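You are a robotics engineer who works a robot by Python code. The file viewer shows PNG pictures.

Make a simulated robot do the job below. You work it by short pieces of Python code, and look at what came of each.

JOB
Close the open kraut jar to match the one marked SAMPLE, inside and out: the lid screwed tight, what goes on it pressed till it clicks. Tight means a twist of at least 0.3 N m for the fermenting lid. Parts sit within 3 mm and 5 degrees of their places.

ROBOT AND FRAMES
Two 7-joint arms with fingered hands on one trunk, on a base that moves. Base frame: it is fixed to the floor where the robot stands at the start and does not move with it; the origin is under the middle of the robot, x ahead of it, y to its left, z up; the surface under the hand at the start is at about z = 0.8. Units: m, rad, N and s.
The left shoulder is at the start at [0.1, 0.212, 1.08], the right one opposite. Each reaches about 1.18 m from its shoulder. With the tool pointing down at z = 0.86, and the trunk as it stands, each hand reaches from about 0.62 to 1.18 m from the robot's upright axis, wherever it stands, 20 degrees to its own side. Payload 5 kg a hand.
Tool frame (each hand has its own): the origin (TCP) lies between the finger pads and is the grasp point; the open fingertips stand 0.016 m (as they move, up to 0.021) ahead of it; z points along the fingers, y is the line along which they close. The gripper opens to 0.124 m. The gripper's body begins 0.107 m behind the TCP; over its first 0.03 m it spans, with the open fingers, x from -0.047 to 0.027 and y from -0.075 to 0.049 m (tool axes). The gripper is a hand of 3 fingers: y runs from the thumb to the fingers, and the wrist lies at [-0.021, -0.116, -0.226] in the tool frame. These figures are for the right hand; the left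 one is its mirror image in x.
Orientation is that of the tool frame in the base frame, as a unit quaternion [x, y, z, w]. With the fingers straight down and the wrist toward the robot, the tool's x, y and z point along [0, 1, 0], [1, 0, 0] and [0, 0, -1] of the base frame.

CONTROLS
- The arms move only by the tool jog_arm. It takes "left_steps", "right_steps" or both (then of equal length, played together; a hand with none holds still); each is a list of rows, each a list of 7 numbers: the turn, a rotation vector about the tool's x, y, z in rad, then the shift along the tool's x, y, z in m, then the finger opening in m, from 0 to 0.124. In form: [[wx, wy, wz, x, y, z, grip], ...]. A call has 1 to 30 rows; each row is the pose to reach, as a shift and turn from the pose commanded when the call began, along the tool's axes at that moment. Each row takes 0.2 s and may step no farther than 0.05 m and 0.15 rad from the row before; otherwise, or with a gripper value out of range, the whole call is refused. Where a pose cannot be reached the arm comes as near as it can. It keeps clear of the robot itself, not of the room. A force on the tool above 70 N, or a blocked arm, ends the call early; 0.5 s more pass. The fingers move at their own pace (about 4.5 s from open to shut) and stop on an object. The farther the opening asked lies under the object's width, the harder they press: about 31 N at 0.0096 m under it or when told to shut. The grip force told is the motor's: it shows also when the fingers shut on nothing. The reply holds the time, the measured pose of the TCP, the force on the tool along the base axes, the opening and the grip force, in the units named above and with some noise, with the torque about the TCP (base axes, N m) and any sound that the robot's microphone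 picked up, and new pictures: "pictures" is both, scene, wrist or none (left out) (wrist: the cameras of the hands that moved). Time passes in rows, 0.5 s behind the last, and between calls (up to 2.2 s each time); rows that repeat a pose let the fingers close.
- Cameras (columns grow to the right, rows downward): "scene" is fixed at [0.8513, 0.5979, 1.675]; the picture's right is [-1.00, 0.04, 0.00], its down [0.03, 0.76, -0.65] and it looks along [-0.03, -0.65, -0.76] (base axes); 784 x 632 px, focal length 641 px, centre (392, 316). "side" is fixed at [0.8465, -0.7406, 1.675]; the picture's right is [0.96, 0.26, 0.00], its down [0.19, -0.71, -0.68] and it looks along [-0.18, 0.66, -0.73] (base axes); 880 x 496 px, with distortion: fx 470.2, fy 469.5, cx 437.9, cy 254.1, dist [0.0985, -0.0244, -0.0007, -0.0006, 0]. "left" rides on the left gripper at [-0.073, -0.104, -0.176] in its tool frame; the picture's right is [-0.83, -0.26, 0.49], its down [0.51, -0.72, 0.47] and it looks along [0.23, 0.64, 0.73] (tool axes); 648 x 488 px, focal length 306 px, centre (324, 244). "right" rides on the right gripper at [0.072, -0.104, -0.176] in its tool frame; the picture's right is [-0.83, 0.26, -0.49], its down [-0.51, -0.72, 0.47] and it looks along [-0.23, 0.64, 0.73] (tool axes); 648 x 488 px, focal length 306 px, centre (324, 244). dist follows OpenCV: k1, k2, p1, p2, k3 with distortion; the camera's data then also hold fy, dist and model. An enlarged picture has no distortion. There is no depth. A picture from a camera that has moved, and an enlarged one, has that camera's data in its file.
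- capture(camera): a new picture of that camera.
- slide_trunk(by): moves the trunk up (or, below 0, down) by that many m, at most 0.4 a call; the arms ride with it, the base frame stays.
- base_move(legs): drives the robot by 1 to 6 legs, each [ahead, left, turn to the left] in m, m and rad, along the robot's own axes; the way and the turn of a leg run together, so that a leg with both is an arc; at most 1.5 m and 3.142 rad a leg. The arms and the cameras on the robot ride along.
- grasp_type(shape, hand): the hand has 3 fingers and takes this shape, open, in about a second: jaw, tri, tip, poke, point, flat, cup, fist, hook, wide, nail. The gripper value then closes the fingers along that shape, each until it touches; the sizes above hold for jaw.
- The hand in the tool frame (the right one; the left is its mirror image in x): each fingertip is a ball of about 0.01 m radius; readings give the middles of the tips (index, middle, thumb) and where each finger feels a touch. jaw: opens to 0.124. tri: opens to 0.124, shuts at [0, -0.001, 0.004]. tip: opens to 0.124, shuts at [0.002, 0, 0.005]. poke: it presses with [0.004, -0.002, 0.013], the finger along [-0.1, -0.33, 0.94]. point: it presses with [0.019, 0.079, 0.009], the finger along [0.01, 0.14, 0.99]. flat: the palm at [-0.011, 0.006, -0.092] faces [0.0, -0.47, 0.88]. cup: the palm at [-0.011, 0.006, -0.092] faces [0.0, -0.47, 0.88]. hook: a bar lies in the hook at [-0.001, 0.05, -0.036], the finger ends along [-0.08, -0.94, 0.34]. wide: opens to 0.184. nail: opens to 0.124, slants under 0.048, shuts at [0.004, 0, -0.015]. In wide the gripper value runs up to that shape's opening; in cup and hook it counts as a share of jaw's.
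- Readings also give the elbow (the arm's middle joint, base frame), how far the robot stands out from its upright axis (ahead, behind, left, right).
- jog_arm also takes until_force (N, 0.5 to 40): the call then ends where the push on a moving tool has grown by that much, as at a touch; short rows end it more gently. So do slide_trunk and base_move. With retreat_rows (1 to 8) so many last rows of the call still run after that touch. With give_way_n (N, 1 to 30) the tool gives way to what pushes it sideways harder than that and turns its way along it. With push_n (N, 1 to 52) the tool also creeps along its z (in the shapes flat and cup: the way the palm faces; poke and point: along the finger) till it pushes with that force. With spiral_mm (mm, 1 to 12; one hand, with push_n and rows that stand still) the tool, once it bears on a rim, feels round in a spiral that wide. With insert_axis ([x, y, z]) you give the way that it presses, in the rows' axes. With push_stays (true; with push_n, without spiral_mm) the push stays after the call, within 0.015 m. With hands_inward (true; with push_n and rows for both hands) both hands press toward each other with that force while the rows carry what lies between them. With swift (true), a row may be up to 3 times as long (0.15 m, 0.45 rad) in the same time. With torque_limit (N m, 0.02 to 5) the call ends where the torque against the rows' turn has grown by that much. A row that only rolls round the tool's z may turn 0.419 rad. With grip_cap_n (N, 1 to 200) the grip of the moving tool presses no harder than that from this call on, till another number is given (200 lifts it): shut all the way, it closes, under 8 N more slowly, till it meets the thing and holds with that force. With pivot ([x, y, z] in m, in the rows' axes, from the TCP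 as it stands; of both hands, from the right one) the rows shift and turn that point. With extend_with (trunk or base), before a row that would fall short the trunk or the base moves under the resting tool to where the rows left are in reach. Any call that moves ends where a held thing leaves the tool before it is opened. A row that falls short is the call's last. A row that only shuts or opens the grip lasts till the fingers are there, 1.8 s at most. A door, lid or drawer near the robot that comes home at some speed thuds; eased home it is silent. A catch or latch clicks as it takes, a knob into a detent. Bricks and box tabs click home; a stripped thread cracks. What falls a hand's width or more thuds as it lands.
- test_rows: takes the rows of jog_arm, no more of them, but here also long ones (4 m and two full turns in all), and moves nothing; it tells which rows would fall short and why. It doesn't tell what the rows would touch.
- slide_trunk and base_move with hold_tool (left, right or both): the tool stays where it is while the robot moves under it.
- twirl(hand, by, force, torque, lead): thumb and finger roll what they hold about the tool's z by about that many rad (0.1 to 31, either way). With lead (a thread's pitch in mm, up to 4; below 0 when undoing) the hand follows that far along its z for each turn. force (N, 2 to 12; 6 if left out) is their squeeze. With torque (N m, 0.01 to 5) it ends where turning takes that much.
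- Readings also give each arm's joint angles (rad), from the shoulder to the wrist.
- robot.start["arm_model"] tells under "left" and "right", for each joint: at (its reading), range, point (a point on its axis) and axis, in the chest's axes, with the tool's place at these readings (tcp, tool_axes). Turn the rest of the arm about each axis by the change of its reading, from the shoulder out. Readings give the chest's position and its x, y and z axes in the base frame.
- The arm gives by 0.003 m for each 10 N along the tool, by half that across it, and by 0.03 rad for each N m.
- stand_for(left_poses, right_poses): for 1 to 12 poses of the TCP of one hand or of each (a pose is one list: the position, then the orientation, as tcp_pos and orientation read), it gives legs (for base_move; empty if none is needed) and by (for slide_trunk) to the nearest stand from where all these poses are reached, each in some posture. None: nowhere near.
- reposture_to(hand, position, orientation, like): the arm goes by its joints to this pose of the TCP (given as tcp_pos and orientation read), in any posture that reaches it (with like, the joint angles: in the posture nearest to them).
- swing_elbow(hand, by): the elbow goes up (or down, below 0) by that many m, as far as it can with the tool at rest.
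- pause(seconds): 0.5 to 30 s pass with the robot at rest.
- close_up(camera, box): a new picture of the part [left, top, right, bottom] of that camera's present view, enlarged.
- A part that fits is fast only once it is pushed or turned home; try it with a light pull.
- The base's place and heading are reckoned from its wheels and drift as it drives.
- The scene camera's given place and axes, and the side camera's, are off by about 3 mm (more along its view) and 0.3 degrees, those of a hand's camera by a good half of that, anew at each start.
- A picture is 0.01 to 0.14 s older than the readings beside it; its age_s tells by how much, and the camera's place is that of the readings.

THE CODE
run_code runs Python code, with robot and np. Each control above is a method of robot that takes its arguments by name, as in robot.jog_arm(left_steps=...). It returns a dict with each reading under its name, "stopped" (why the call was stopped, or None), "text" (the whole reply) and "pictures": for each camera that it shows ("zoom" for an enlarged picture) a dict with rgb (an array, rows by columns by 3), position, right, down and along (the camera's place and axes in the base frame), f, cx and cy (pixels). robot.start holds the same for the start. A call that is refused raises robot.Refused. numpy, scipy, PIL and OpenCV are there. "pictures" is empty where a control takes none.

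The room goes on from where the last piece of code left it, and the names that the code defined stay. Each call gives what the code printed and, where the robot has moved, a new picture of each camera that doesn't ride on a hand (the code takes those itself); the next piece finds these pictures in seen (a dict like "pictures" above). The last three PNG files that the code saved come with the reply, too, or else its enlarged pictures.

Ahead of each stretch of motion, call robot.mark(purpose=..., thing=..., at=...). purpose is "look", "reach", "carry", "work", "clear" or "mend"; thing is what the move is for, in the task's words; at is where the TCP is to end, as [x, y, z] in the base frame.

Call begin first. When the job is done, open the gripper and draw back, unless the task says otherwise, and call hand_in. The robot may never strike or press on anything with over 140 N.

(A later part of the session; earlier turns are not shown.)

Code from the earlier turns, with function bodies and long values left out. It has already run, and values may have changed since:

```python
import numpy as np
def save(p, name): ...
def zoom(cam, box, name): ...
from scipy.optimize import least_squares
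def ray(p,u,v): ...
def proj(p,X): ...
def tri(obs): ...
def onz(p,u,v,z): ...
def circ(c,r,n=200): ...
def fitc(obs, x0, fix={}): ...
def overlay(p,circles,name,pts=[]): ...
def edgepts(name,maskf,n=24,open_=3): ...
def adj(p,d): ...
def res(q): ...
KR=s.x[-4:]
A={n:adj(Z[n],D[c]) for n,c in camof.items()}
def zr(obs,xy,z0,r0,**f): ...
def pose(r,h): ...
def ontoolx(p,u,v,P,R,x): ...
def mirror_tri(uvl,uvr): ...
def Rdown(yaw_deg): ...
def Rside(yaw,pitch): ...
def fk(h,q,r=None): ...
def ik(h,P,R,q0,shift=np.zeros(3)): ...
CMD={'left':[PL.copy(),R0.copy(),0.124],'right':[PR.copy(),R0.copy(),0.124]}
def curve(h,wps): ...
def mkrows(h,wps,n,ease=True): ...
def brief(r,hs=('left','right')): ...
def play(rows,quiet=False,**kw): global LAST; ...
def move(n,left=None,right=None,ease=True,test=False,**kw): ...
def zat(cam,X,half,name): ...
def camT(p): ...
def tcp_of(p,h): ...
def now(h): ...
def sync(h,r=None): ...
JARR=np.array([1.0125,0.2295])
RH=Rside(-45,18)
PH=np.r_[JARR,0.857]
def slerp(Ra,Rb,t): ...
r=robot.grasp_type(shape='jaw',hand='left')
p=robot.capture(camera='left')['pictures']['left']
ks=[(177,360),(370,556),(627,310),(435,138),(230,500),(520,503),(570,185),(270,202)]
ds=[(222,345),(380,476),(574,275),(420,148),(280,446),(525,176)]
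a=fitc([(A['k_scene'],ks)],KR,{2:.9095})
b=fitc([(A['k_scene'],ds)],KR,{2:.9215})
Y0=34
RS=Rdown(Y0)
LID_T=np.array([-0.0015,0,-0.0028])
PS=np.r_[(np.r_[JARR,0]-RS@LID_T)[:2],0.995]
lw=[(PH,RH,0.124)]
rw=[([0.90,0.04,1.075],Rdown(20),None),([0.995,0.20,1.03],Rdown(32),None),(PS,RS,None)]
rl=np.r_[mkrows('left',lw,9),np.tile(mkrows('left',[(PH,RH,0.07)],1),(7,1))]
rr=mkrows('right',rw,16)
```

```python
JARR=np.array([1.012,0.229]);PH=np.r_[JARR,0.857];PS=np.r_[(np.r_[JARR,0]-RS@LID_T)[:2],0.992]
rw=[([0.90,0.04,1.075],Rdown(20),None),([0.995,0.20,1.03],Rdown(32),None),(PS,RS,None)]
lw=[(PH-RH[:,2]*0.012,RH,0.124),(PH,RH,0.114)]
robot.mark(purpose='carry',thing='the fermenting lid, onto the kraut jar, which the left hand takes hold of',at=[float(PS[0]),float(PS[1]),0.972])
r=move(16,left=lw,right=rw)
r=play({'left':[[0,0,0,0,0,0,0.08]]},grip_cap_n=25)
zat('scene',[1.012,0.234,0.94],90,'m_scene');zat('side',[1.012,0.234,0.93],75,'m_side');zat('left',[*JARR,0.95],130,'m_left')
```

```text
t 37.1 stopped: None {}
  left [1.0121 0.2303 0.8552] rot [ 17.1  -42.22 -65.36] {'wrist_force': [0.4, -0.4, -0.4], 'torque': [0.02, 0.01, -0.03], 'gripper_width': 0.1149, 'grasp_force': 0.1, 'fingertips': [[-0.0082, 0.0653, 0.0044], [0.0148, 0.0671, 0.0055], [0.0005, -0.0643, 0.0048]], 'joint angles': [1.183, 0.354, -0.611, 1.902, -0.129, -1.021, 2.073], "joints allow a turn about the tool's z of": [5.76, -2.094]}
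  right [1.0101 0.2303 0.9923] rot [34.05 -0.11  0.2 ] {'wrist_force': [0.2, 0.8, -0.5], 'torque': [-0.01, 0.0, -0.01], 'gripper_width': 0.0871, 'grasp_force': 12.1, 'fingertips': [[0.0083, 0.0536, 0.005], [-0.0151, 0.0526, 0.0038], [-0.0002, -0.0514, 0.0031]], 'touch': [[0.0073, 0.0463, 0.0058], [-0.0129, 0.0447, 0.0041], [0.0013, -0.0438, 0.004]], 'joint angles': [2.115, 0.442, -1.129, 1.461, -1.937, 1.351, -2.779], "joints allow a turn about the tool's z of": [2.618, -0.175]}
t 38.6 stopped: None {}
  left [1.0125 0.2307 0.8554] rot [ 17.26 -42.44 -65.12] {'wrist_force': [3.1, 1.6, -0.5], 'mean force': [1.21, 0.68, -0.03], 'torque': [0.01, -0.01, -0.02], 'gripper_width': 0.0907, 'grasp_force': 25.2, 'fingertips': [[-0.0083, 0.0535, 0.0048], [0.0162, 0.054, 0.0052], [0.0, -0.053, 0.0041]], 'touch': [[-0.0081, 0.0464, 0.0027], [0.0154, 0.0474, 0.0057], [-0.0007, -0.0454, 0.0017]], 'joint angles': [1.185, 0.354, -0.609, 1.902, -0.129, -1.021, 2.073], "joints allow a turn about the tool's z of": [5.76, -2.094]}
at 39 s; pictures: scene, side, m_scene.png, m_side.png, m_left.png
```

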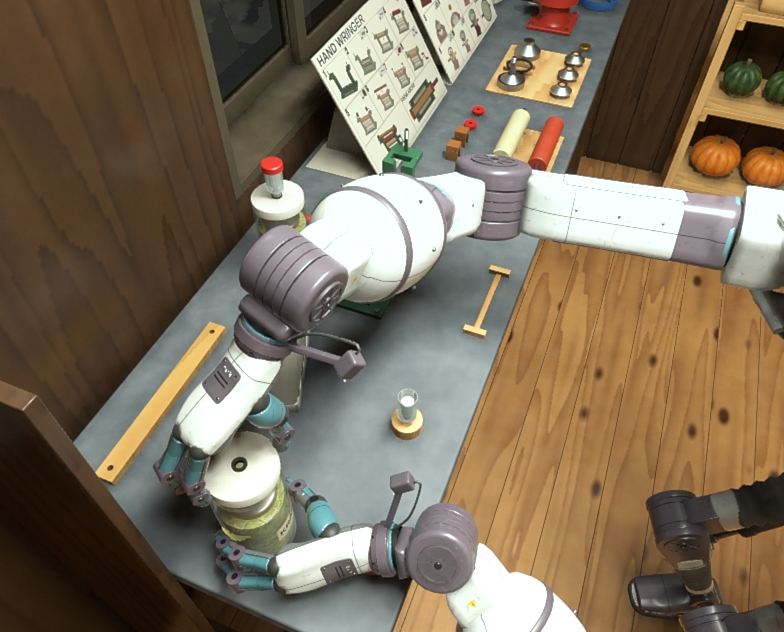

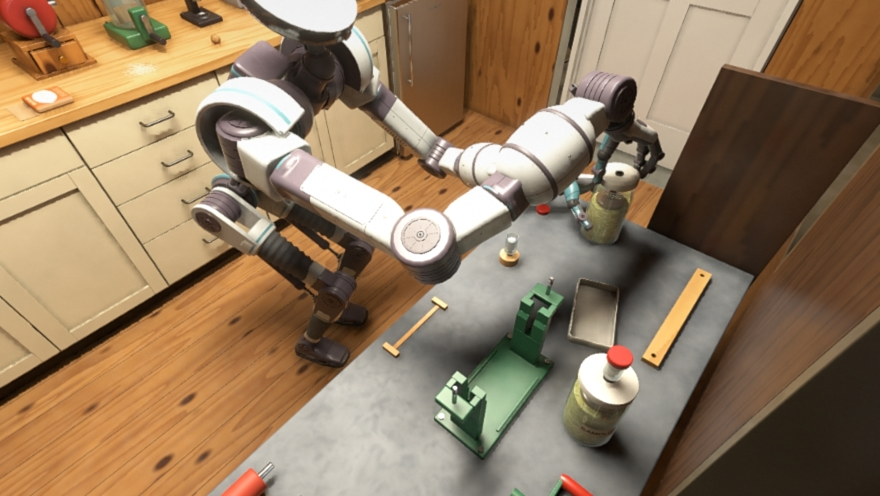

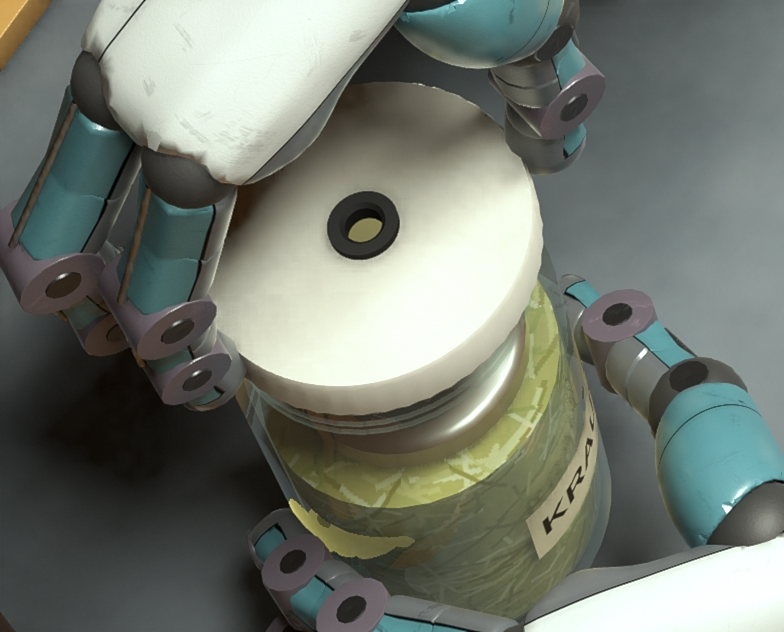

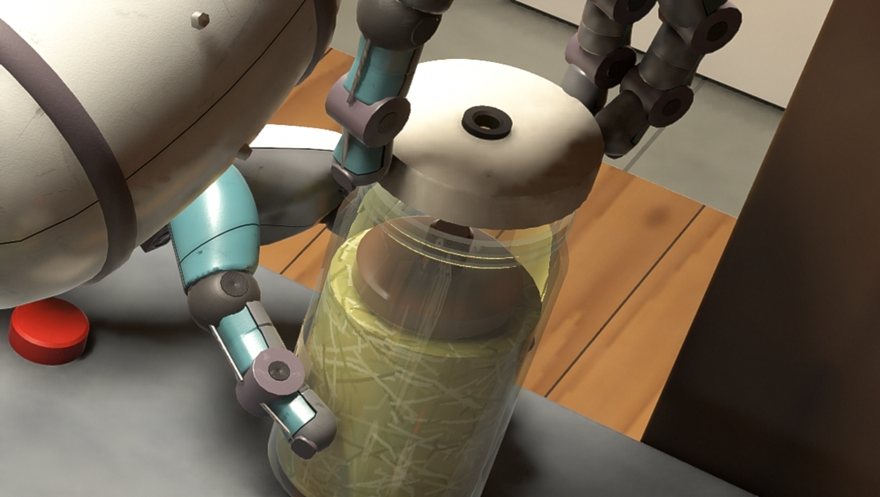

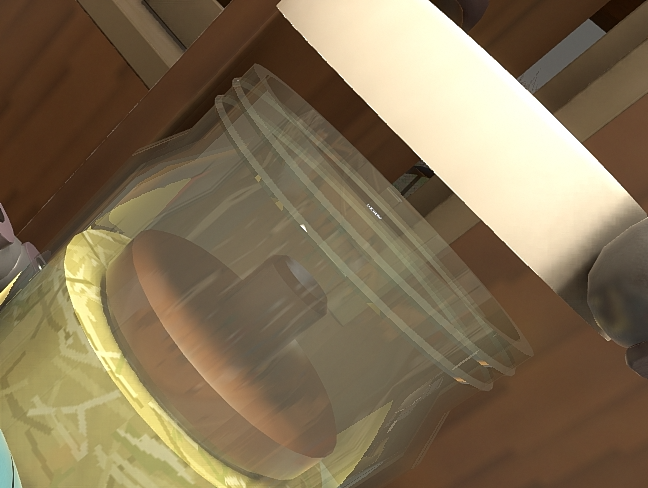

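```python
def onplane(p,u,v,c,n):
    o,d=ray(p,u,v);return o+d*((c-o)@n)/(d@n)
def fit3(obs,x0,rad):
    def f(x):
        n=np.array([x[3],x[4],1.]);n/=np.linalg.norm(n)
        return np.array([np.linalg.norm(onplane(p,u,v,x[:3],n)-x[:3])-rad for p,P in obs for u,v in P])*1000
    s=least_squares(f,np.r_[x0,0,0]);return s.x[:3].round(4),np.degrees(s.x[3:]).round(2),round(float(np.sqrt(np.mean(s.fun**2))),2)
G,e=tri([(A['m_scene'],363,222),(A['m_side'],487.5,119)]);print('grommet',G,e)
print('lid',fit3([(A['m_scene'],[(400,82),(534,215),(340,386),(260,364),(470,328),(490,115)]),(A['m_side'],[(470,59),(603,140),(510,199),(420,177),(560,86)])],G-[0,0,.003],0.045))
print('kraut',fitc([(A['m_scene'],[(400,508),(557,345),(290,465),(500,463)])],KR,{2:.9095,3:.043}))
print('rim',fitc([(A['m_scene'],[(350,434),(270,410),(440,403)])],KR,{2:.955,3:.043}), fitc([(A['k_scene'],[(320,447),(200,405),(470,395)])],KR,{2:.955,3:.043}))
overlay(A['m_scene'],[[1.0114,.2339,.9095,.043],[1.0103,.2328,.9215,.0337]],'o1.png');overlay(A['m_side'],[[1.0114,.2339,.9095,.043],[1.0114,.2339,.9635,.0425]],'o2.png')
zat('left',[*JARR,0.972],150,'m_left')
```

```text
grommet [1.0106 0.2345 0.9964] [0.0005, 0.0005]
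lid (array([1.0109, 0.2338, 0.9931]), array([-0.77, -0.98]), 0.49)
kraut (array([1.0122, 0.2338, 0.9095, 0.043 ]), 0.38)
rim (array([1.0159, 0.2316, 0.955 , 0.043 ]), 0.52) (array([1.013 , 0.2319, 0.955 , 0.043 ]), 0.59)
at 39 s; pictures: o1.png, o2.png, m_left.png
```

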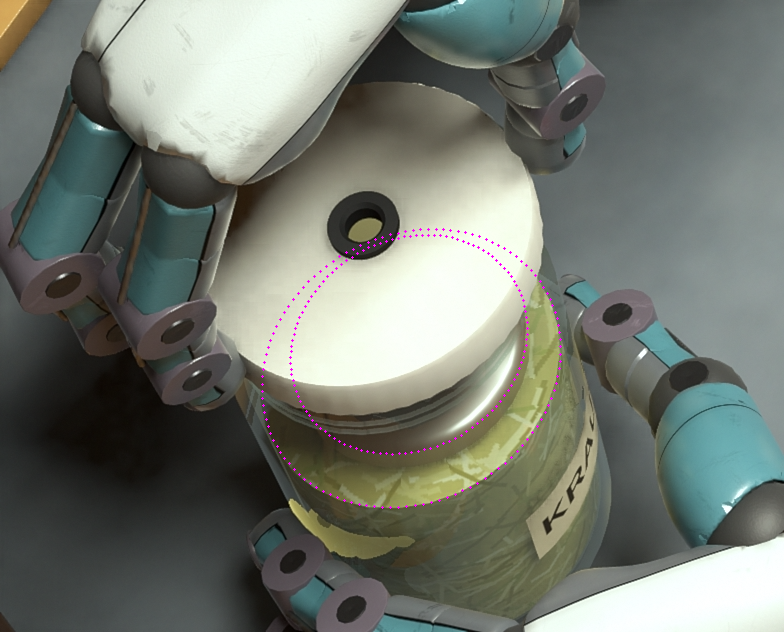

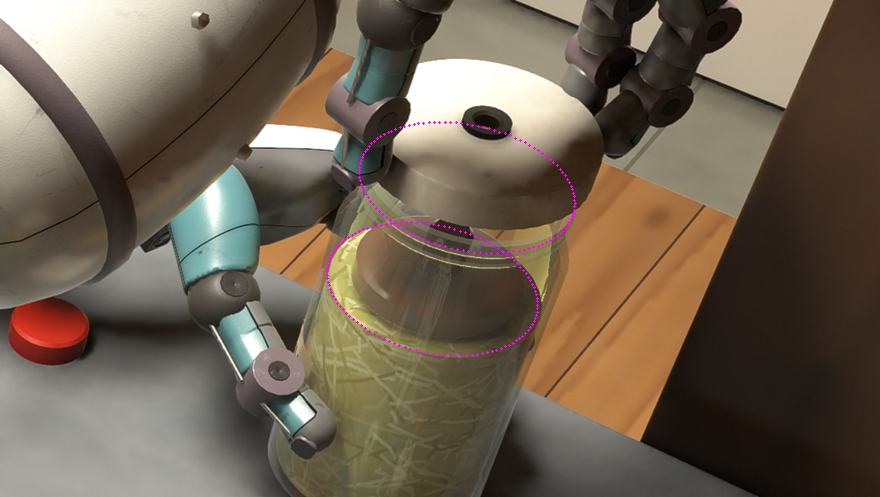

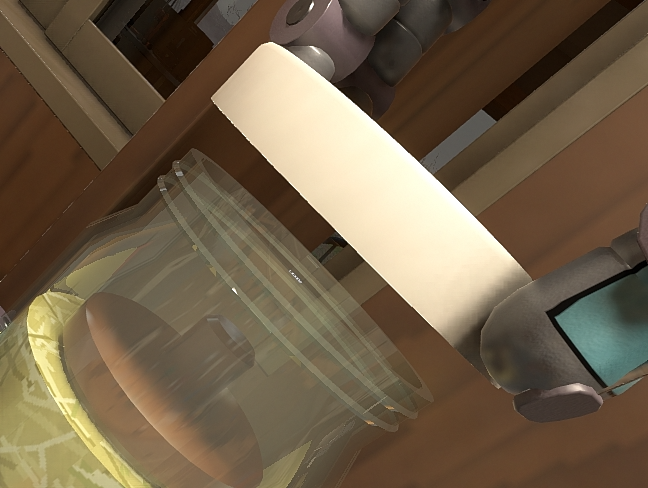

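```python
def edgeon(p,a,b,rad):
    o,d1=ray(p,*a);_,d2=ray(p,*b);half=np.arccos(d1@d2)/2;m=(d1+d2)/np.linalg.norm(d1+d2);c=o+m*rad/np.sin(half)
    t=(d2-d1)/np.linalg.norm(d2-d1)
    return c.round(4),'az',np.degrees(np.arctan2(m[1],m[0])).round(2),'tilt',np.degrees(np.arcsin(t[2])).round(2)
print(A['m_left']['position'])
print('lid',edgeon(A['m_left'],(211,98),(498,389),.0453));print('rim',edgeon(A['m_left'],(192,149),(434,401),.0422));print('thread',edgeon(A['m_left'],(160,177),(398,430),.0425))
print(now('right'))
```

```text
[0.8358 0.2582 0.9795]
lid (array([1.0084, 0.2275, 0.9769]), 'az', np.float64(-10.07), 'tilt', np.float64(0.03))
rim (array([1.0163, 0.226 , 0.965 ]), 'az', np.float64(-10.1), 'tilt', np.float64(0.02))
thread (array([1.0136, 0.2265, 0.9547]), 'az', np.float64(-10.12), 'tilt', np.float64(0.06))
(array([1.01076549, 0.22913578, 0.99269541]), array([[-5.60803873e-01,  8.27948256e-01,  8.36962109e-04],
       [ 8.27936393e-01,  5.60789758e-01,  6.01467206e-03],
       [ 4.51047747e-03,  4.06600278e-03, -9.99981561e-01]]))
at 39 s; pictures: none, as the robot has not moved
```

```python
P0=CMD['right'][0]+[0.0015,-0.0002,0]
r=move(10,right=[(P0+[0,0,-0.006],None,None),([P0[0],P0[1],0.964],None,None)],ease=False,until_force=4.0)
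print(r['text'])
zat('scene',[1.012,0.234,0.94],90,'m_scene');zat('side',[1.012,0.234,0.93],75,'m_side');zat('left',[*JARR,0.965],150,'m_left')
```

```text
t 40.8 stopped: stopped in row 9 (right hand): the force on the tool changed by as much as was asked; the commanded pose now lies on the row's line, as far along as the tool got {}
  right [1.0121 0.2291 0.9731] rot [33.95  0.05  0.15] {'wrist_force': [-0.1, -0.7, 0.4], 'torque': [0.01, 0.02, 0.0], 'gripper_width': 0.0864, 'grasp_force': 12.0, 'fingertips': [[0.0083, 0.0536, 0.005], [-0.0163, 0.0532, 0.0036], [-0.0003, -0.0527, 0.0041]], 'touch': [[0.0071, 0.0462, 0.0044], [-0.0141, 0.0447, 0.0043], [0.0013, -0.045, 0.0034]], 'joint angles': [2.094, 0.447, -1.14, 1.466, -1.95, 1.332, -2.777], "joints allow a turn about the tool's z of": [2.618, -0.175]}
time_s: 40.8
left_tcp_pos: [1.0122, 0.2306, 0.8555]
left_orientation: [0.309, 0.748, -0.223, 0.543]
left_wrist_force: [0.6, -0.5, 0.0]
left_torque: [0.0, 0.02, 0.0]
left_gripper_width: 0.0905
left_grasp_force: 25.0
left_shape: jaw
left_fingertips: [[-0.0083, 0.0535, 0.0048], [0.0162, 0.054, 0.0052], [0.0004, -0.0532, 0.0038]]
left_touch: [[-0.008, 0.0476, 0.0036], [0.0153, 0.0466, 0.0058], [0.0002, -0.0462, 0.0022]]
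left_joint angles: [1.185, 0.354, -0.609, 1.902, -0.127, -1.021, 2.073]
left_elbow: [0.4801, 0.5725, 0.7083]
right_tcp_pos: [1.0121, 0.2291, 0.9731]
right_orientation: [0.47, 0.883, 0.001, -0.001]
right_wrist_force: [-0.1, -0.7, 0.4]
right_torque: [0.01, 0.02, 0.0]
right_gripper_width: 0.0864
right_grasp_force: 12.0
right_shape: jaw
right_fingertips: [[0.0083, 0.0536, 0.005], [-0.0163, 0.0532, 0.0036], [-0.0003, -0.0527, 0.0041]]
right_touch: [[0.0071, 0.0462, 0.0044], [-0.0141, 0.0447, 0.0043], [0.0013, -0.045, 0.0034]]
right_joint angles: [2.094, 0.447, -1.14, 1.466, -1.95, 1.332, -2.777]
right_elbow: [0.6646, -0.1743, 1.0444]
right joints allow a turn about the tool's z of: [2.618, -0.175]
trunk travel left (down, up): [-0.269, 0.294]
robot x, y, heading: [0.1174, 0.2117, 0.003]
stands out: [0.983, 0.298, 0.446, 0.483]
chest position: [0.2048, 0.2146, 1.0928]
chest axes: [[0.8044, 0.0002, -0.5941], [-0.0002, 1.0, 0.0001], [0.5941, 0.0001, 0.8044]]
stopped in row 9 (right hand): the force on the tool changed by as much as was asked; the commanded pose now lies on the row's line, as far along as the tool got
at 41 s; pictures: scene, side, m_scene.png, m_side.png, m_left.png
```

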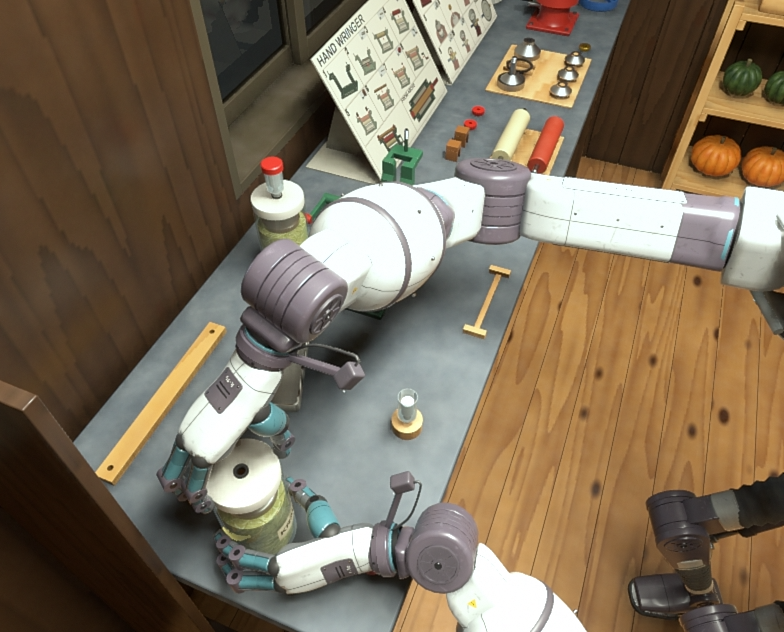

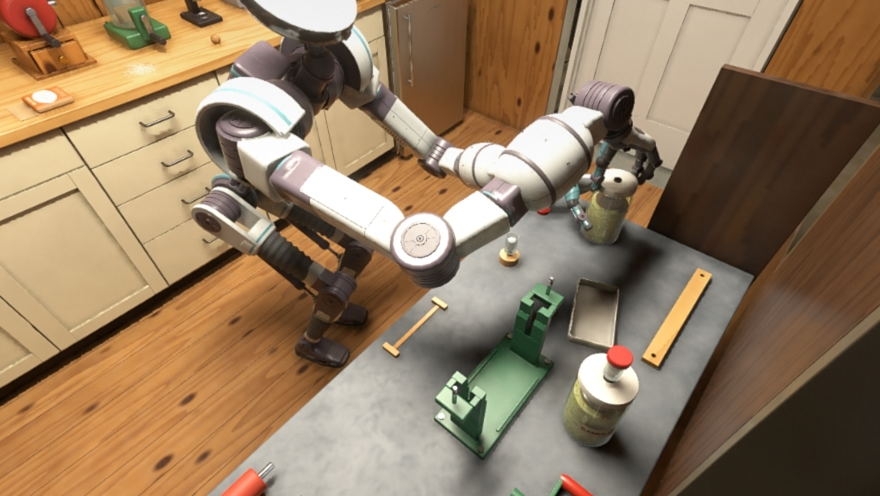

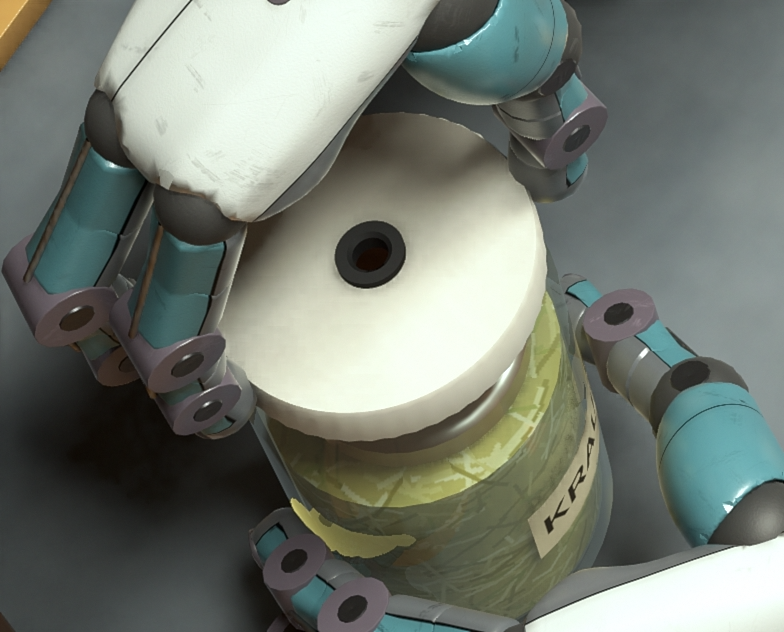

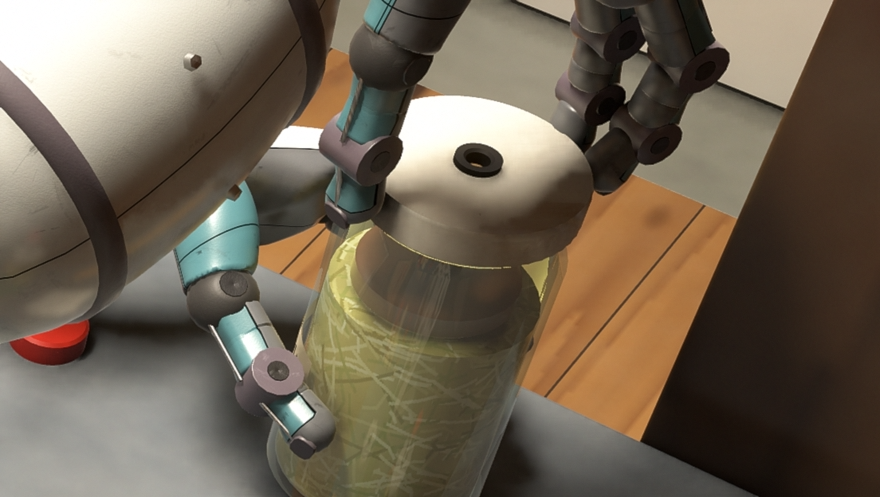

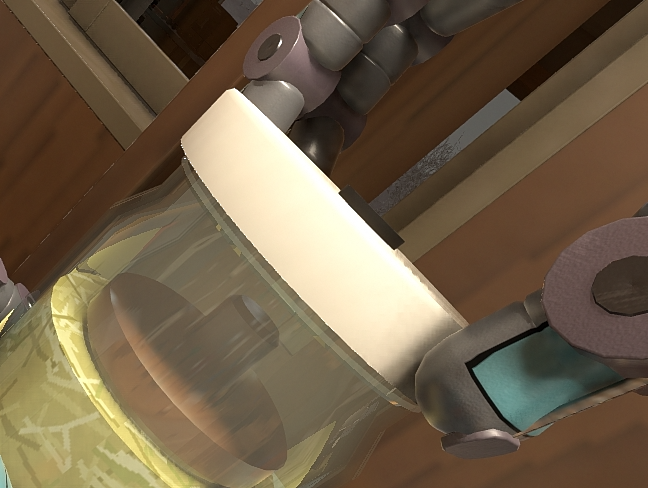

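```python
G,e=tri([(A['m_scene'],370,252),(A['m_side'],478,157)]);print('grommet',G,e)
def turnrows(ang,n,g,ease=True):
    t=np.arange(1,n+1)/n;u=(0.5-0.5*np.cos(np.pi*t))*0.5+0.5*t if ease else t
    return np.array([[0,0,ang*a,0,0,0,g] for a in u])
rows=turnrows(np.radians(122),16,0.07)
t=robot.test_rows(right_steps=rows.tolist());print(t['text'])
if 'every row is in reach' in t['text']:
    robot.mark(purpose='work',thing='the fermenting lid, screwed on clockwise',at=[1.012,0.229,0.968])
    r=play({'right':rows},push_n=4,torque_limit=0.45,pivot=[-0.0015,0,0]);brief(r,['left'])
    zat('left',[*JARR,0.965],150,'n_left')
```

```text
grommet [1.0119 0.2338 0.9782] [0.0004, 0.0004]
every row is in reach
right fingertips at the last pose, as now bent (base frame): [[1.022, 0.177, 0.968], [0.998, 0.176, 0.969], [1.01, 0.282, 0.969]]
t 44.4 stopped: None {}
  right [1.0153 0.2294 0.971 ] rot [-8.805e+01 -3.400e-01  1.000e-02] {'wrist_force': [1.3, 3.8, 3.1], 'torque': [0.04, -0.03, 0.09], 'gripper_width': 0.0853, 'grasp_force': 11.8, 'fingertips': [[0.0089, 0.0519, 0.0045], [-0.0152, 0.0517, 0.0042], [0.0001, -0.0531, 0.0028]], 'touch': [[0.0075, 0.0451, 0.0047], [-0.0132, 0.0446, 0.0045], [0.0008, -0.045, 0.0034]], 'joint angles': [2.459, 0.037, -1.78, 0.963, -1.703, 2.028, -0.812], "joints allow a turn about the tool's z of": [0.524, -2.269]}
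t 44.4 stopped: None {}
  left [1.0123 0.2306 0.8556] rot [ 17.28 -42.24 -65.09] {'wrist_force': [1.0, -2.2, -0.3], 'torque': [0.01, 0.02, 0.02], 'gripper_width': 0.0904, 'grasp_force': 25.0, 'fingertips': [[-0.0083, 0.0535, 0.0048], [0.0162, 0.054, 0.0052], [0.0004, -0.0532, 0.0038]], 'touch': [[-0.0086, 0.0477, 0.0033], [0.0156, 0.0462, 0.0061], [0.0002, -0.0473, 0.0019]], 'joint angles': [1.185, 0.354, -0.609, 1.902, -0.127, -1.021, 2.073]}
at 44 s; pictures: scene, side, n_left.png
```

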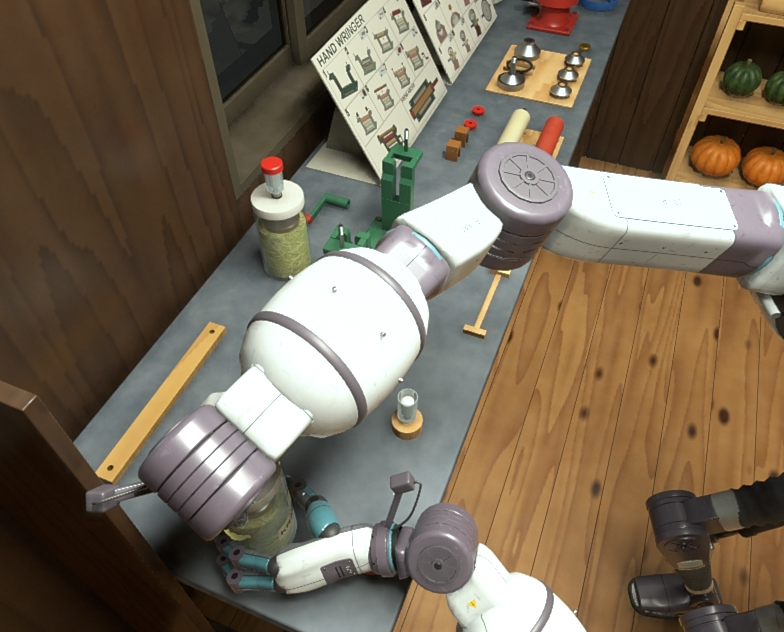

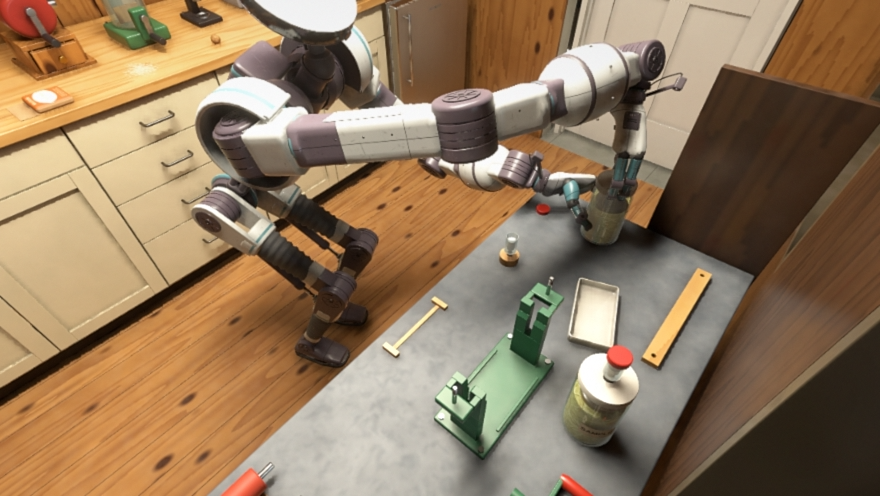

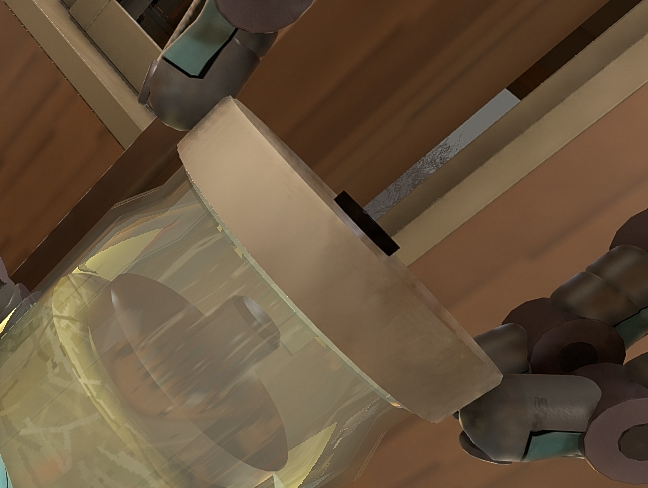

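```python
def gz(p,uv):
    o,d=ray(p,*uv);t=((JARR-o[:2])@d[:2])/(d[:2]@d[:2]);return (o+d*t).round(4)
print(gz(A['m_left'],(376,213)),gz(A['n_left'],(372,219)))
def windback(ang,dz,g_open=0.106,g_shut=0.07):
    rows=[[0,0,0,0,0,0,g_open],[0,0,-0.08,0,0,dz,g_open]]
    for a in turnrows(-(ang-0.08),9,g_open): rows.append([0,0,a[2]-0.08,0,0,dz,g_open])
    rows+=[[0,0,-ang,0,0,dz,g_shut]]
    return np.array(rows)
r=play({'right':windback(np.radians(122),0.001)},pivot=[-0.0015,0,0])
zat('left',[*JARR,0.965],150,'n_left')
```

```text
[1.0116 0.2267 0.9781] [1.0115 0.2262 0.9766]
t 50.1 stopped: None {}
  right [1.0116 0.2311 0.9704] rot [33.79 -0.2  -0.11] {'wrist_force': [-0.8, -0.3, 0.3], 'torque': [0.0, 0.03, 0.01], 'gripper_width': 0.088, 'grasp_force': 11.7, 'fingertips': [[0.0089, 0.0519, 0.0045], [-0.0147, 0.0531, 0.0049], [0.0001, -0.0531, 0.0028]], 'touch': [[0.0072, 0.046, 0.0044], [-0.0128, 0.0446, 0.0047], [-0.0003, -0.0443, 0.0036]], 'joint angles': [2.452, 0.496, -1.698, 1.471, -1.625, 0.986, -2.693], "joints allow a turn about the tool's z of": [2.618, -0.175]}
at 50 s; pictures: scene, side, n_left.png
```

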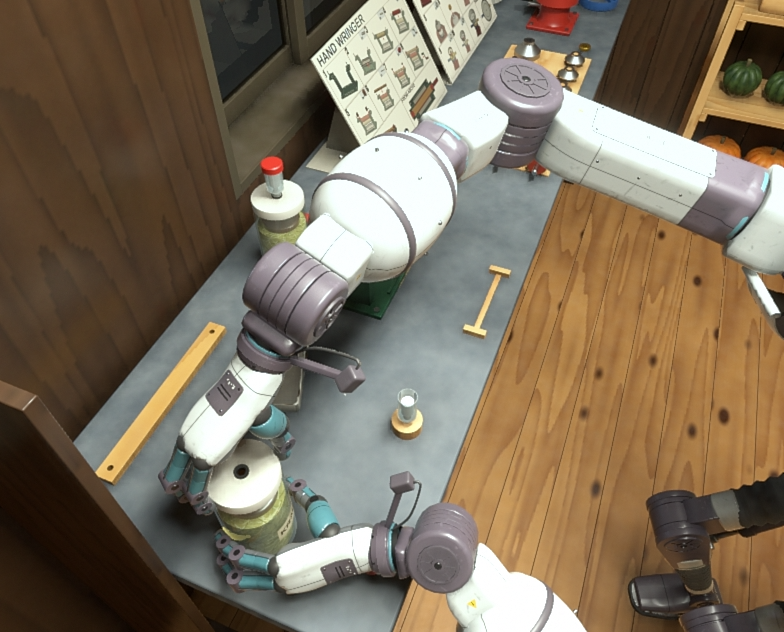

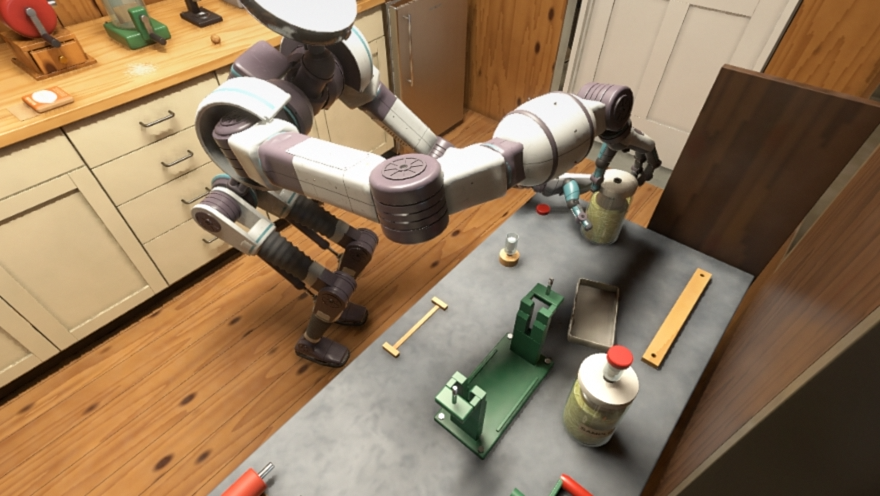

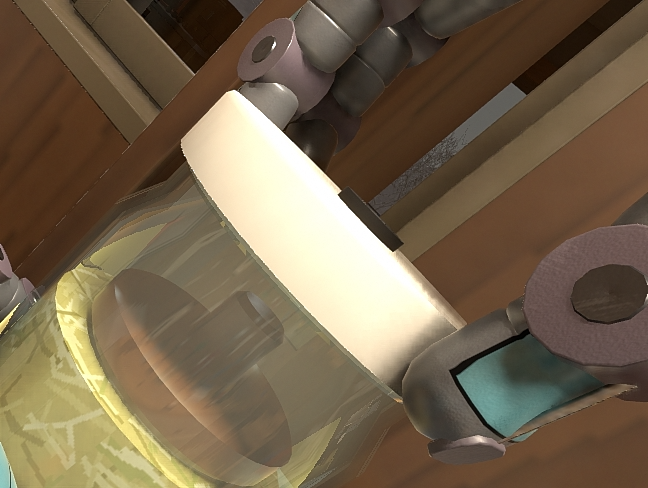

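```python
print(gz(A['n_left'],(375,215)))
r=play({'right':turnrows(np.radians(120),18,0.07)},push_n=3,torque_limit=0.45,pivot=[-0.0015,0,0]);brief(r,['left'])
zat('left',[*JARR,0.965],150,'n_left')
```

```text
[1.0116 0.2265 0.9777]
t 54.2 stopped: None {}
  right [1.015  0.2297 0.9685] rot [-85.76  -0.11   0.12] {'wrist_force': [2.3, 1.2, 1.8], 'torque': [-0.05, 0.0, 0.06], 'gripper_width': 0.0845, 'grasp_force': 11.7, 'fingertips': [[0.0089, 0.0519, 0.0045], [-0.0157, 0.0521, 0.0056], [0.0001, -0.0531, 0.0028]], 'touch': [[0.0073, 0.0453, 0.0056], [-0.0133, 0.045, 0.0049], [-0.0004, -0.0449, 0.0038]], 'joint angles': [2.482, 0.04, -1.833, 0.984, -1.665, 1.986, -0.831], "joints allow a turn about the tool's z of": [0.524, -2.269]}
t 54.2 stopped: None {}
  left [1.0121 0.2304 0.8555] rot [ 17.28 -42.24 -65.09] {'wrist_force': [-0.4, -0.8, 0.2], 'torque': [0.0, 0.03, -0.07], 'gripper_width': 0.0895, 'grasp_force': 26.0, 'fingertips': [[-0.0086, 0.0532, 0.0053], [0.0162, 0.054, 0.0052], [0.0004, -0.0532, 0.0038]], 'touch': [[-0.0095, 0.0471, 0.0028], [0.0164, 0.0473, 0.0056], [0.0017, -0.0466, 0.0015]], 'joint angles': [1.185, 0.356, -0.609, 1.902, -0.126, -1.021, 2.073]}
at 54 s; pictures: scene, side, n_left.png
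```

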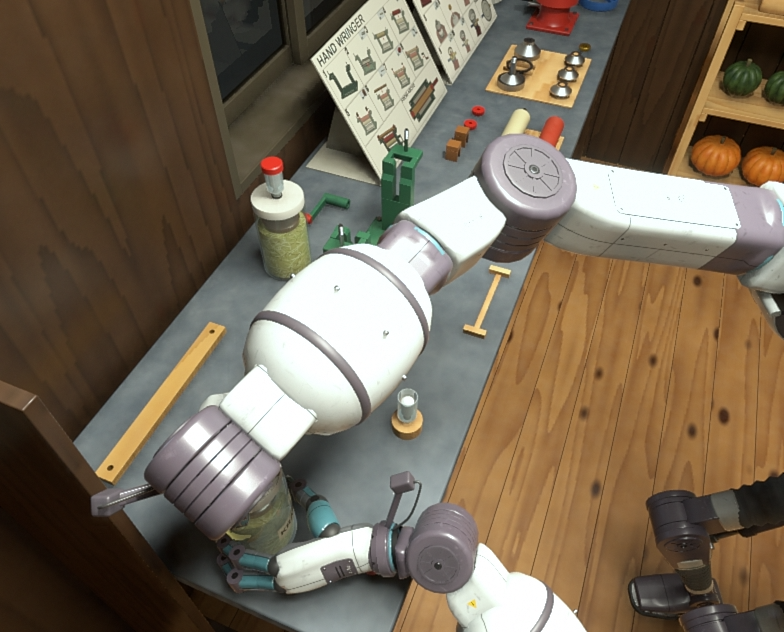

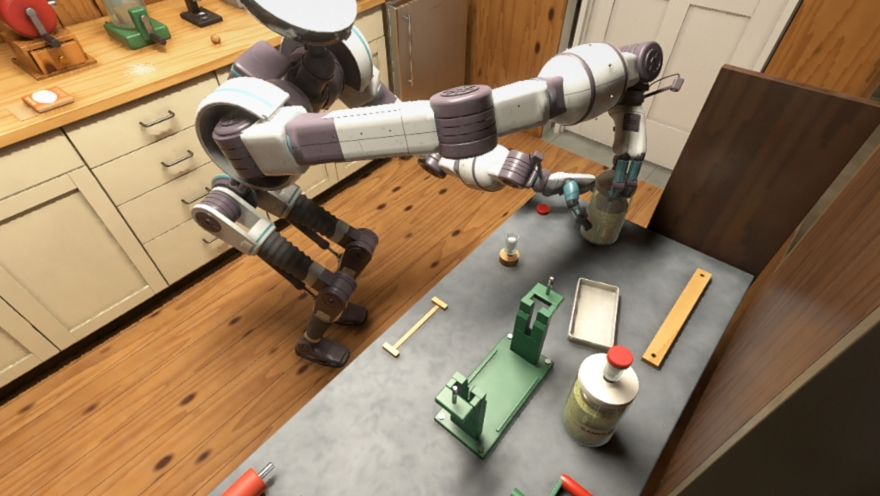

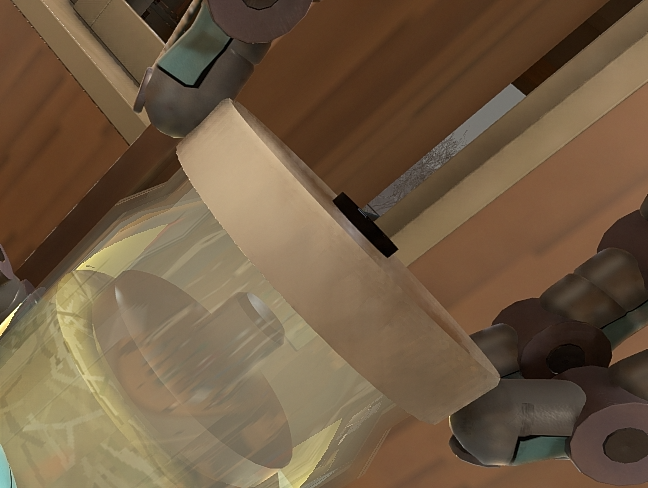

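```python
print(gz(A['n_left'],(371,221))-gz(A['n_left'],(266,313)), gz(A['m_left'],(376,213))-gz(A['m_left'],(263,317)))
r=play({'right':windback(np.radians(120),0.0005)},pivot=[-0.0015,0,0])
if r['stopped'] is None and r['right_grasp_force']>9:
    r=play({'right':turnrows(np.radians(120),26,0.07,ease=False)},push_n=3,torque_limit=0.45,pivot=[-0.0015,0,0]);brief(r,['left'])
zat('left',[*JARR,0.965],150,'n_left')
```

```text
[0.0002 0.0009 0.0332] [0.0004 0.0019 0.0361]
t 59.1 stopped: None {}
  right [1.0119 0.231  0.9665] rot [ 3.405e+01 -1.000e-02  2.600e-01] {'wrist_force': [-1.4, -0.1, 0.3], 'torque': [0.0, -0.02, -0.02], 'gripper_width': 0.0869, 'grasp_force': 12.4, 'fingertips': [[0.0089, 0.0519, 0.0045], [-0.0164, 0.0513, 0.0052], [0.0001, -0.0531, 0.0028]], 'touch': [[0.0068, 0.0456, 0.0043], [-0.0144, 0.0443, 0.0057], [-0.0016, -0.0447, 0.0043]], 'joint angles': [2.438, 0.499, -1.693, 1.471, -1.63, 0.983, -2.693], "joints allow a turn about the tool's z of": [2.618, -0.175]}
t 64.8 stopped: None {}
  right [1.0152 0.2296 0.9645] rot [-85.76  -0.11   0.12] {'wrist_force': [2.6, 2.5, 3.3], 'torque': [0.02, 0.0, 0.05], 'gripper_width': 0.0845, 'grasp_force': 11.9, 'fingertips': [[0.008, 0.0514, 0.0051], [-0.0164, 0.0513, 0.0052], [0.0007, -0.0532, 0.004]], 'touch': [[0.0074, 0.0449, 0.0047], [-0.0139, 0.0444, 0.0042], [0.001, -0.0446, 0.0046]], 'joint angles': [2.47, 0.044, -1.82, 0.99, -1.679, 1.986, -0.826], "joints allow a turn about the tool's z of": [0.524, -2.269]}
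t 64.8 stopped: None {}
  left [1.0122 0.2305 0.8555] rot [ 17.1  -42.31 -65.1 ] {'wrist_force': [-0.3, -1.2, 0.4], 'torque': [0.06, 0.02, -0.04], 'gripper_width': 0.0895, 'grasp_force': 24.9, 'fingertips': [[-0.0086, 0.0532, 0.0053], [0.0162, 0.054, 0.0052], [0.0004, -0.0532, 0.0038]], 'touch': [[-0.0088, 0.0468, 0.0029], [0.0154, 0.0472, 0.0062], [0.0001, -0.0462, 0.0024]], 'joint angles': [1.182, 0.356, -0.611, 1.901, -0.127, -1.018, 2.073]}
at 65 s; pictures: scene, side, n_left.png
```

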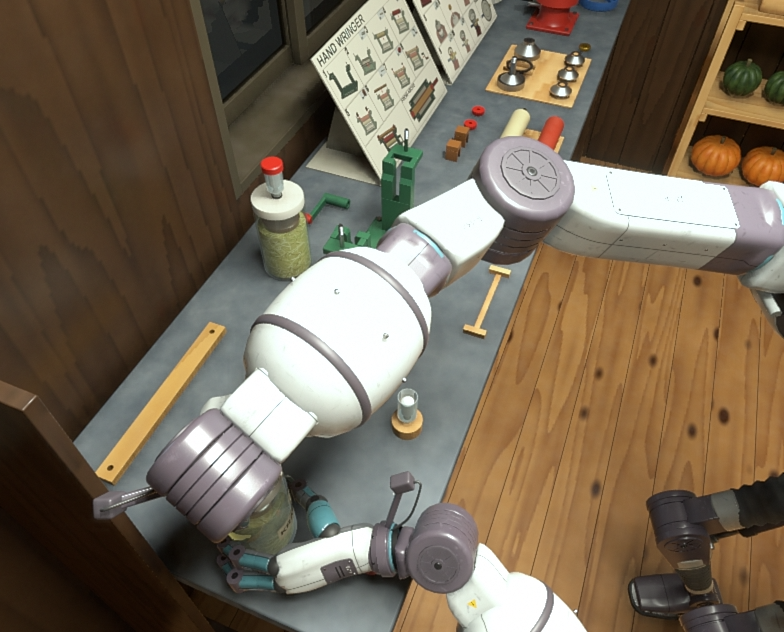

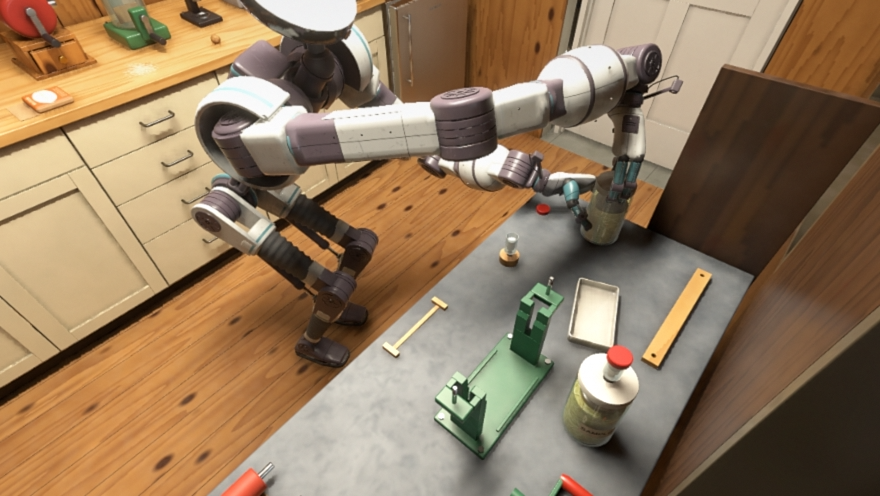

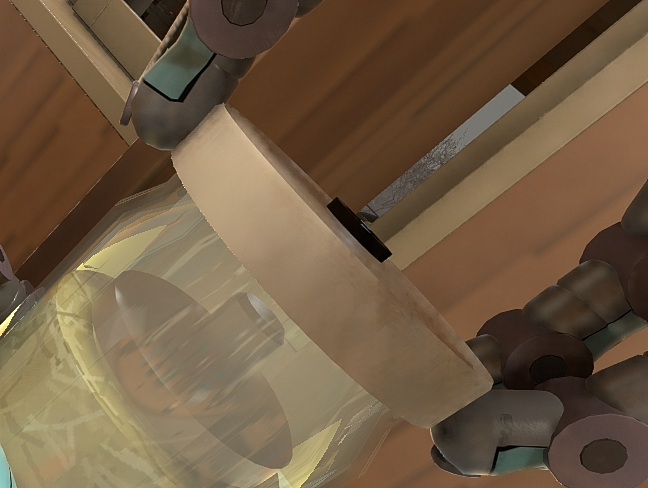

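```python
print(gz(A['n_left'],(364,226))-gz(A['n_left'],(266,313)))
r=play({'right':windback(np.radians(120),-0.002)},pivot=[-0.0015,0,0])
if r['stopped'] is None and r['right_grasp_force']>9:
    r=play({'right':turnrows(np.radians(118),30,0.07,ease=False)},push_n=3,torque_limit=0.45,pivot=[-0.0015,0,0]);brief(r,['left']);print(r['text'][-400:])
zat('left',[*JARR,0.965],150,'n_left')
```

```text
[0.0002 0.0011 0.0312]
t 70.5 stopped: None {}
  right [1.0126 0.2301 0.9659] rot [33.79 -0.05  0.1 ] {'wrist_force': [0.7, -0.3, -0.3], 'torque': [0.03, 0.06, -0.02], 'gripper_width': 0.0866, 'grasp_force': 11.9, 'fingertips': [[0.0085, 0.052, 0.0057], [-0.0162, 0.0508, 0.0044], [-0.0003, -0.0535, 0.0038]], 'touch': [[0.0071, 0.0447, 0.0054], [-0.013, 0.0439, 0.0052], [0.0017, -0.0447, 0.0047]], 'joint angles': [2.435, 0.499, -1.686, 1.471, -1.635, 0.988, -2.693], "joints allow a turn about the tool's z of": [2.618, -0.175]}
t 76.1 stopped: stopped in row 22 (right hand): the torque grew by the amount asked; the commanded pose is now the measured one {}
  right [1.0142 0.2284 0.9623] rot [-48.67  -0.21   0.08] {'wrist_force': [-0.9, -0.4, 0.1], 'torque': [-0.06, -0.05, 0.3], 'gripper_width': 0.0813, 'grasp_force': 12.3, 'fingertips': [[0.0089, 0.0512, 0.0047], [-0.0163, 0.0514, 0.0039], [-0.0009, -0.0537, 0.0029]], 'touch': [[0.0078, 0.0437, 0.0055], [-0.0134, 0.0431, 0.0037], [0.0004, -0.0461, 0.0032]], 'joint angles': [2.519, 0.213, -1.826, 1.325, -1.84, 1.688, -1.243], "joints allow a turn about the tool's z of": [1.222, -1.571]}
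t 76.1 stopped: stopped in row 22 (right hand): the torque grew by the amount asked; the commanded pose is now the measured one {}
  left [1.0121 0.2301 0.8553] rot [ 16.91 -41.49 -65.35] {'wrist_force': [0.2, -0.1, -0.3], 'torque': [0.07, 0.04, -0.22], 'gripper_width': 0.0876, 'grasp_force': 24.4, 'fingertips': [[-0.0086, 0.0532, 0.0053], [0.0162, 0.054, 0.0052], [0.0004, -0.0532, 0.0038]], 'touch': [[-0.0091, 0.0473, 0.0027], [0.0153, 0.0471, 0.0055], [0.0005, -0.0464, 0.001]], 'joint angles': [1.185, 0.363, -0.611, 1.899, -0.108, -1.009, 2.066]}
 tool's z of: [1.222, -1.571]
trunk travel left (down, up): [-0.27, 0.293]
robot x, y, heading: [0.1174, 0.2117, 0.003]
stands out: [0.961, 0.298, 0.45, 0.367]
chest position: [0.2039, 0.2157, 1.0928]
chest axes: [[0.805, 0.0002, -0.5932], [-0.0002, 1.0, 0.0001], [0.5932, 0.0001, 0.805]]
stopped in row 22 (right hand): the torque grew by the amount asked; the commanded pose is now the measured one
at 76 s; pictures: scene, side, n_left.png
```

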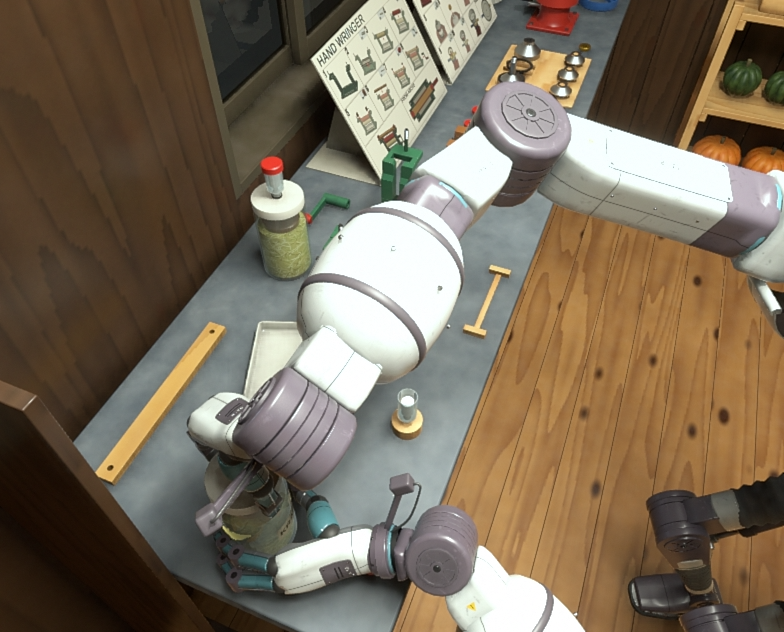

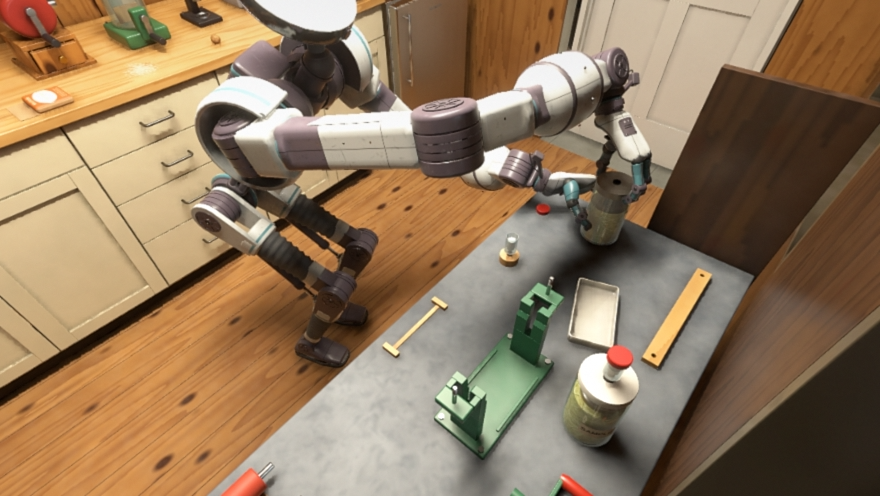

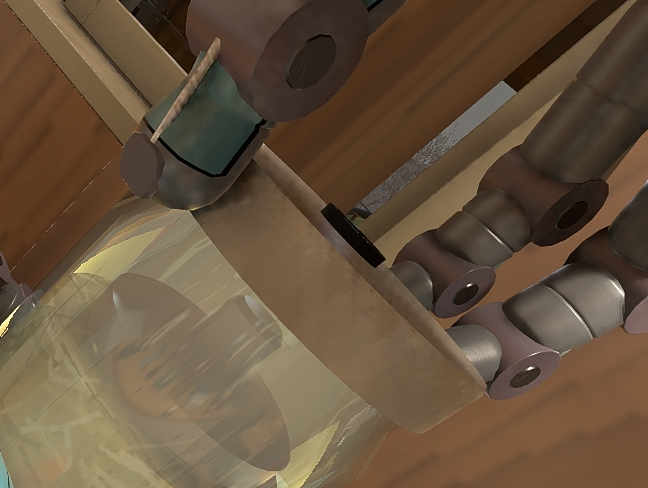

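```python
r=play({'right':[[0,0,0.012,0,0,0,0.07],[0,0,0.024,0,0,0,0.07]]},pivot=[-0.0015,0,0]);brief(r,['left'])
zat('side',[1.012,0.234,0.93],60,'p_side');zat('right',[*JARR,0.965],130,'p_right');zat('scene',[.8015,.076,.85],45,'p_air')
```

```text
t 76.6 stopped: None {}
  right [1.0142 0.2286 0.9625] rot [-49.5   -0.18   0.19] {'wrist_force': [-0.4, -1.6, 0.5], 'torque': [0.06, 0.02, 0.49], 'gripper_width': 0.0832, 'grasp_force': 11.9, 'fingertips': [[0.0089, 0.0512, 0.0047], [-0.0162, 0.0513, 0.0058], [-0.0014, -0.0546, 0.0035]], 'touch': [[0.0087, 0.0439, 0.0048], [-0.0148, 0.0438, 0.0047], [0.0002, -0.0446, 0.0038]], 'joint angles': [2.519, 0.209, -1.824, 1.319, -1.836, 1.696, -1.23], "joints allow a turn about the tool's z of": [1.222, -1.571]}
t 76.6 stopped: None {}
  left [1.012  0.23   0.8553] rot [ 16.85 -41.23 -65.32] {'wrist_force': [-0.6, 0.3, -0.7], 'torque': [0.01, 0.04, -0.45], 'gripper_width': 0.0876, 'grasp_force': 25.0, 'fingertips': [[-0.0086, 0.0532, 0.0053], [0.0162, 0.054, 0.0052], [0.0004, -0.0532, 0.0038]], 'touch': [[-0.0085, 0.0471, 0.0033], [0.0159, 0.0472, 0.0067], [-0.0006, -0.047, 0.0002]], 'joint angles': [1.187, 0.365, -0.611, 1.901, -0.103, -1.005, 2.065]}
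at 77 s; pictures: scene, side, p_side.png, p_right.png, p_air.png
```

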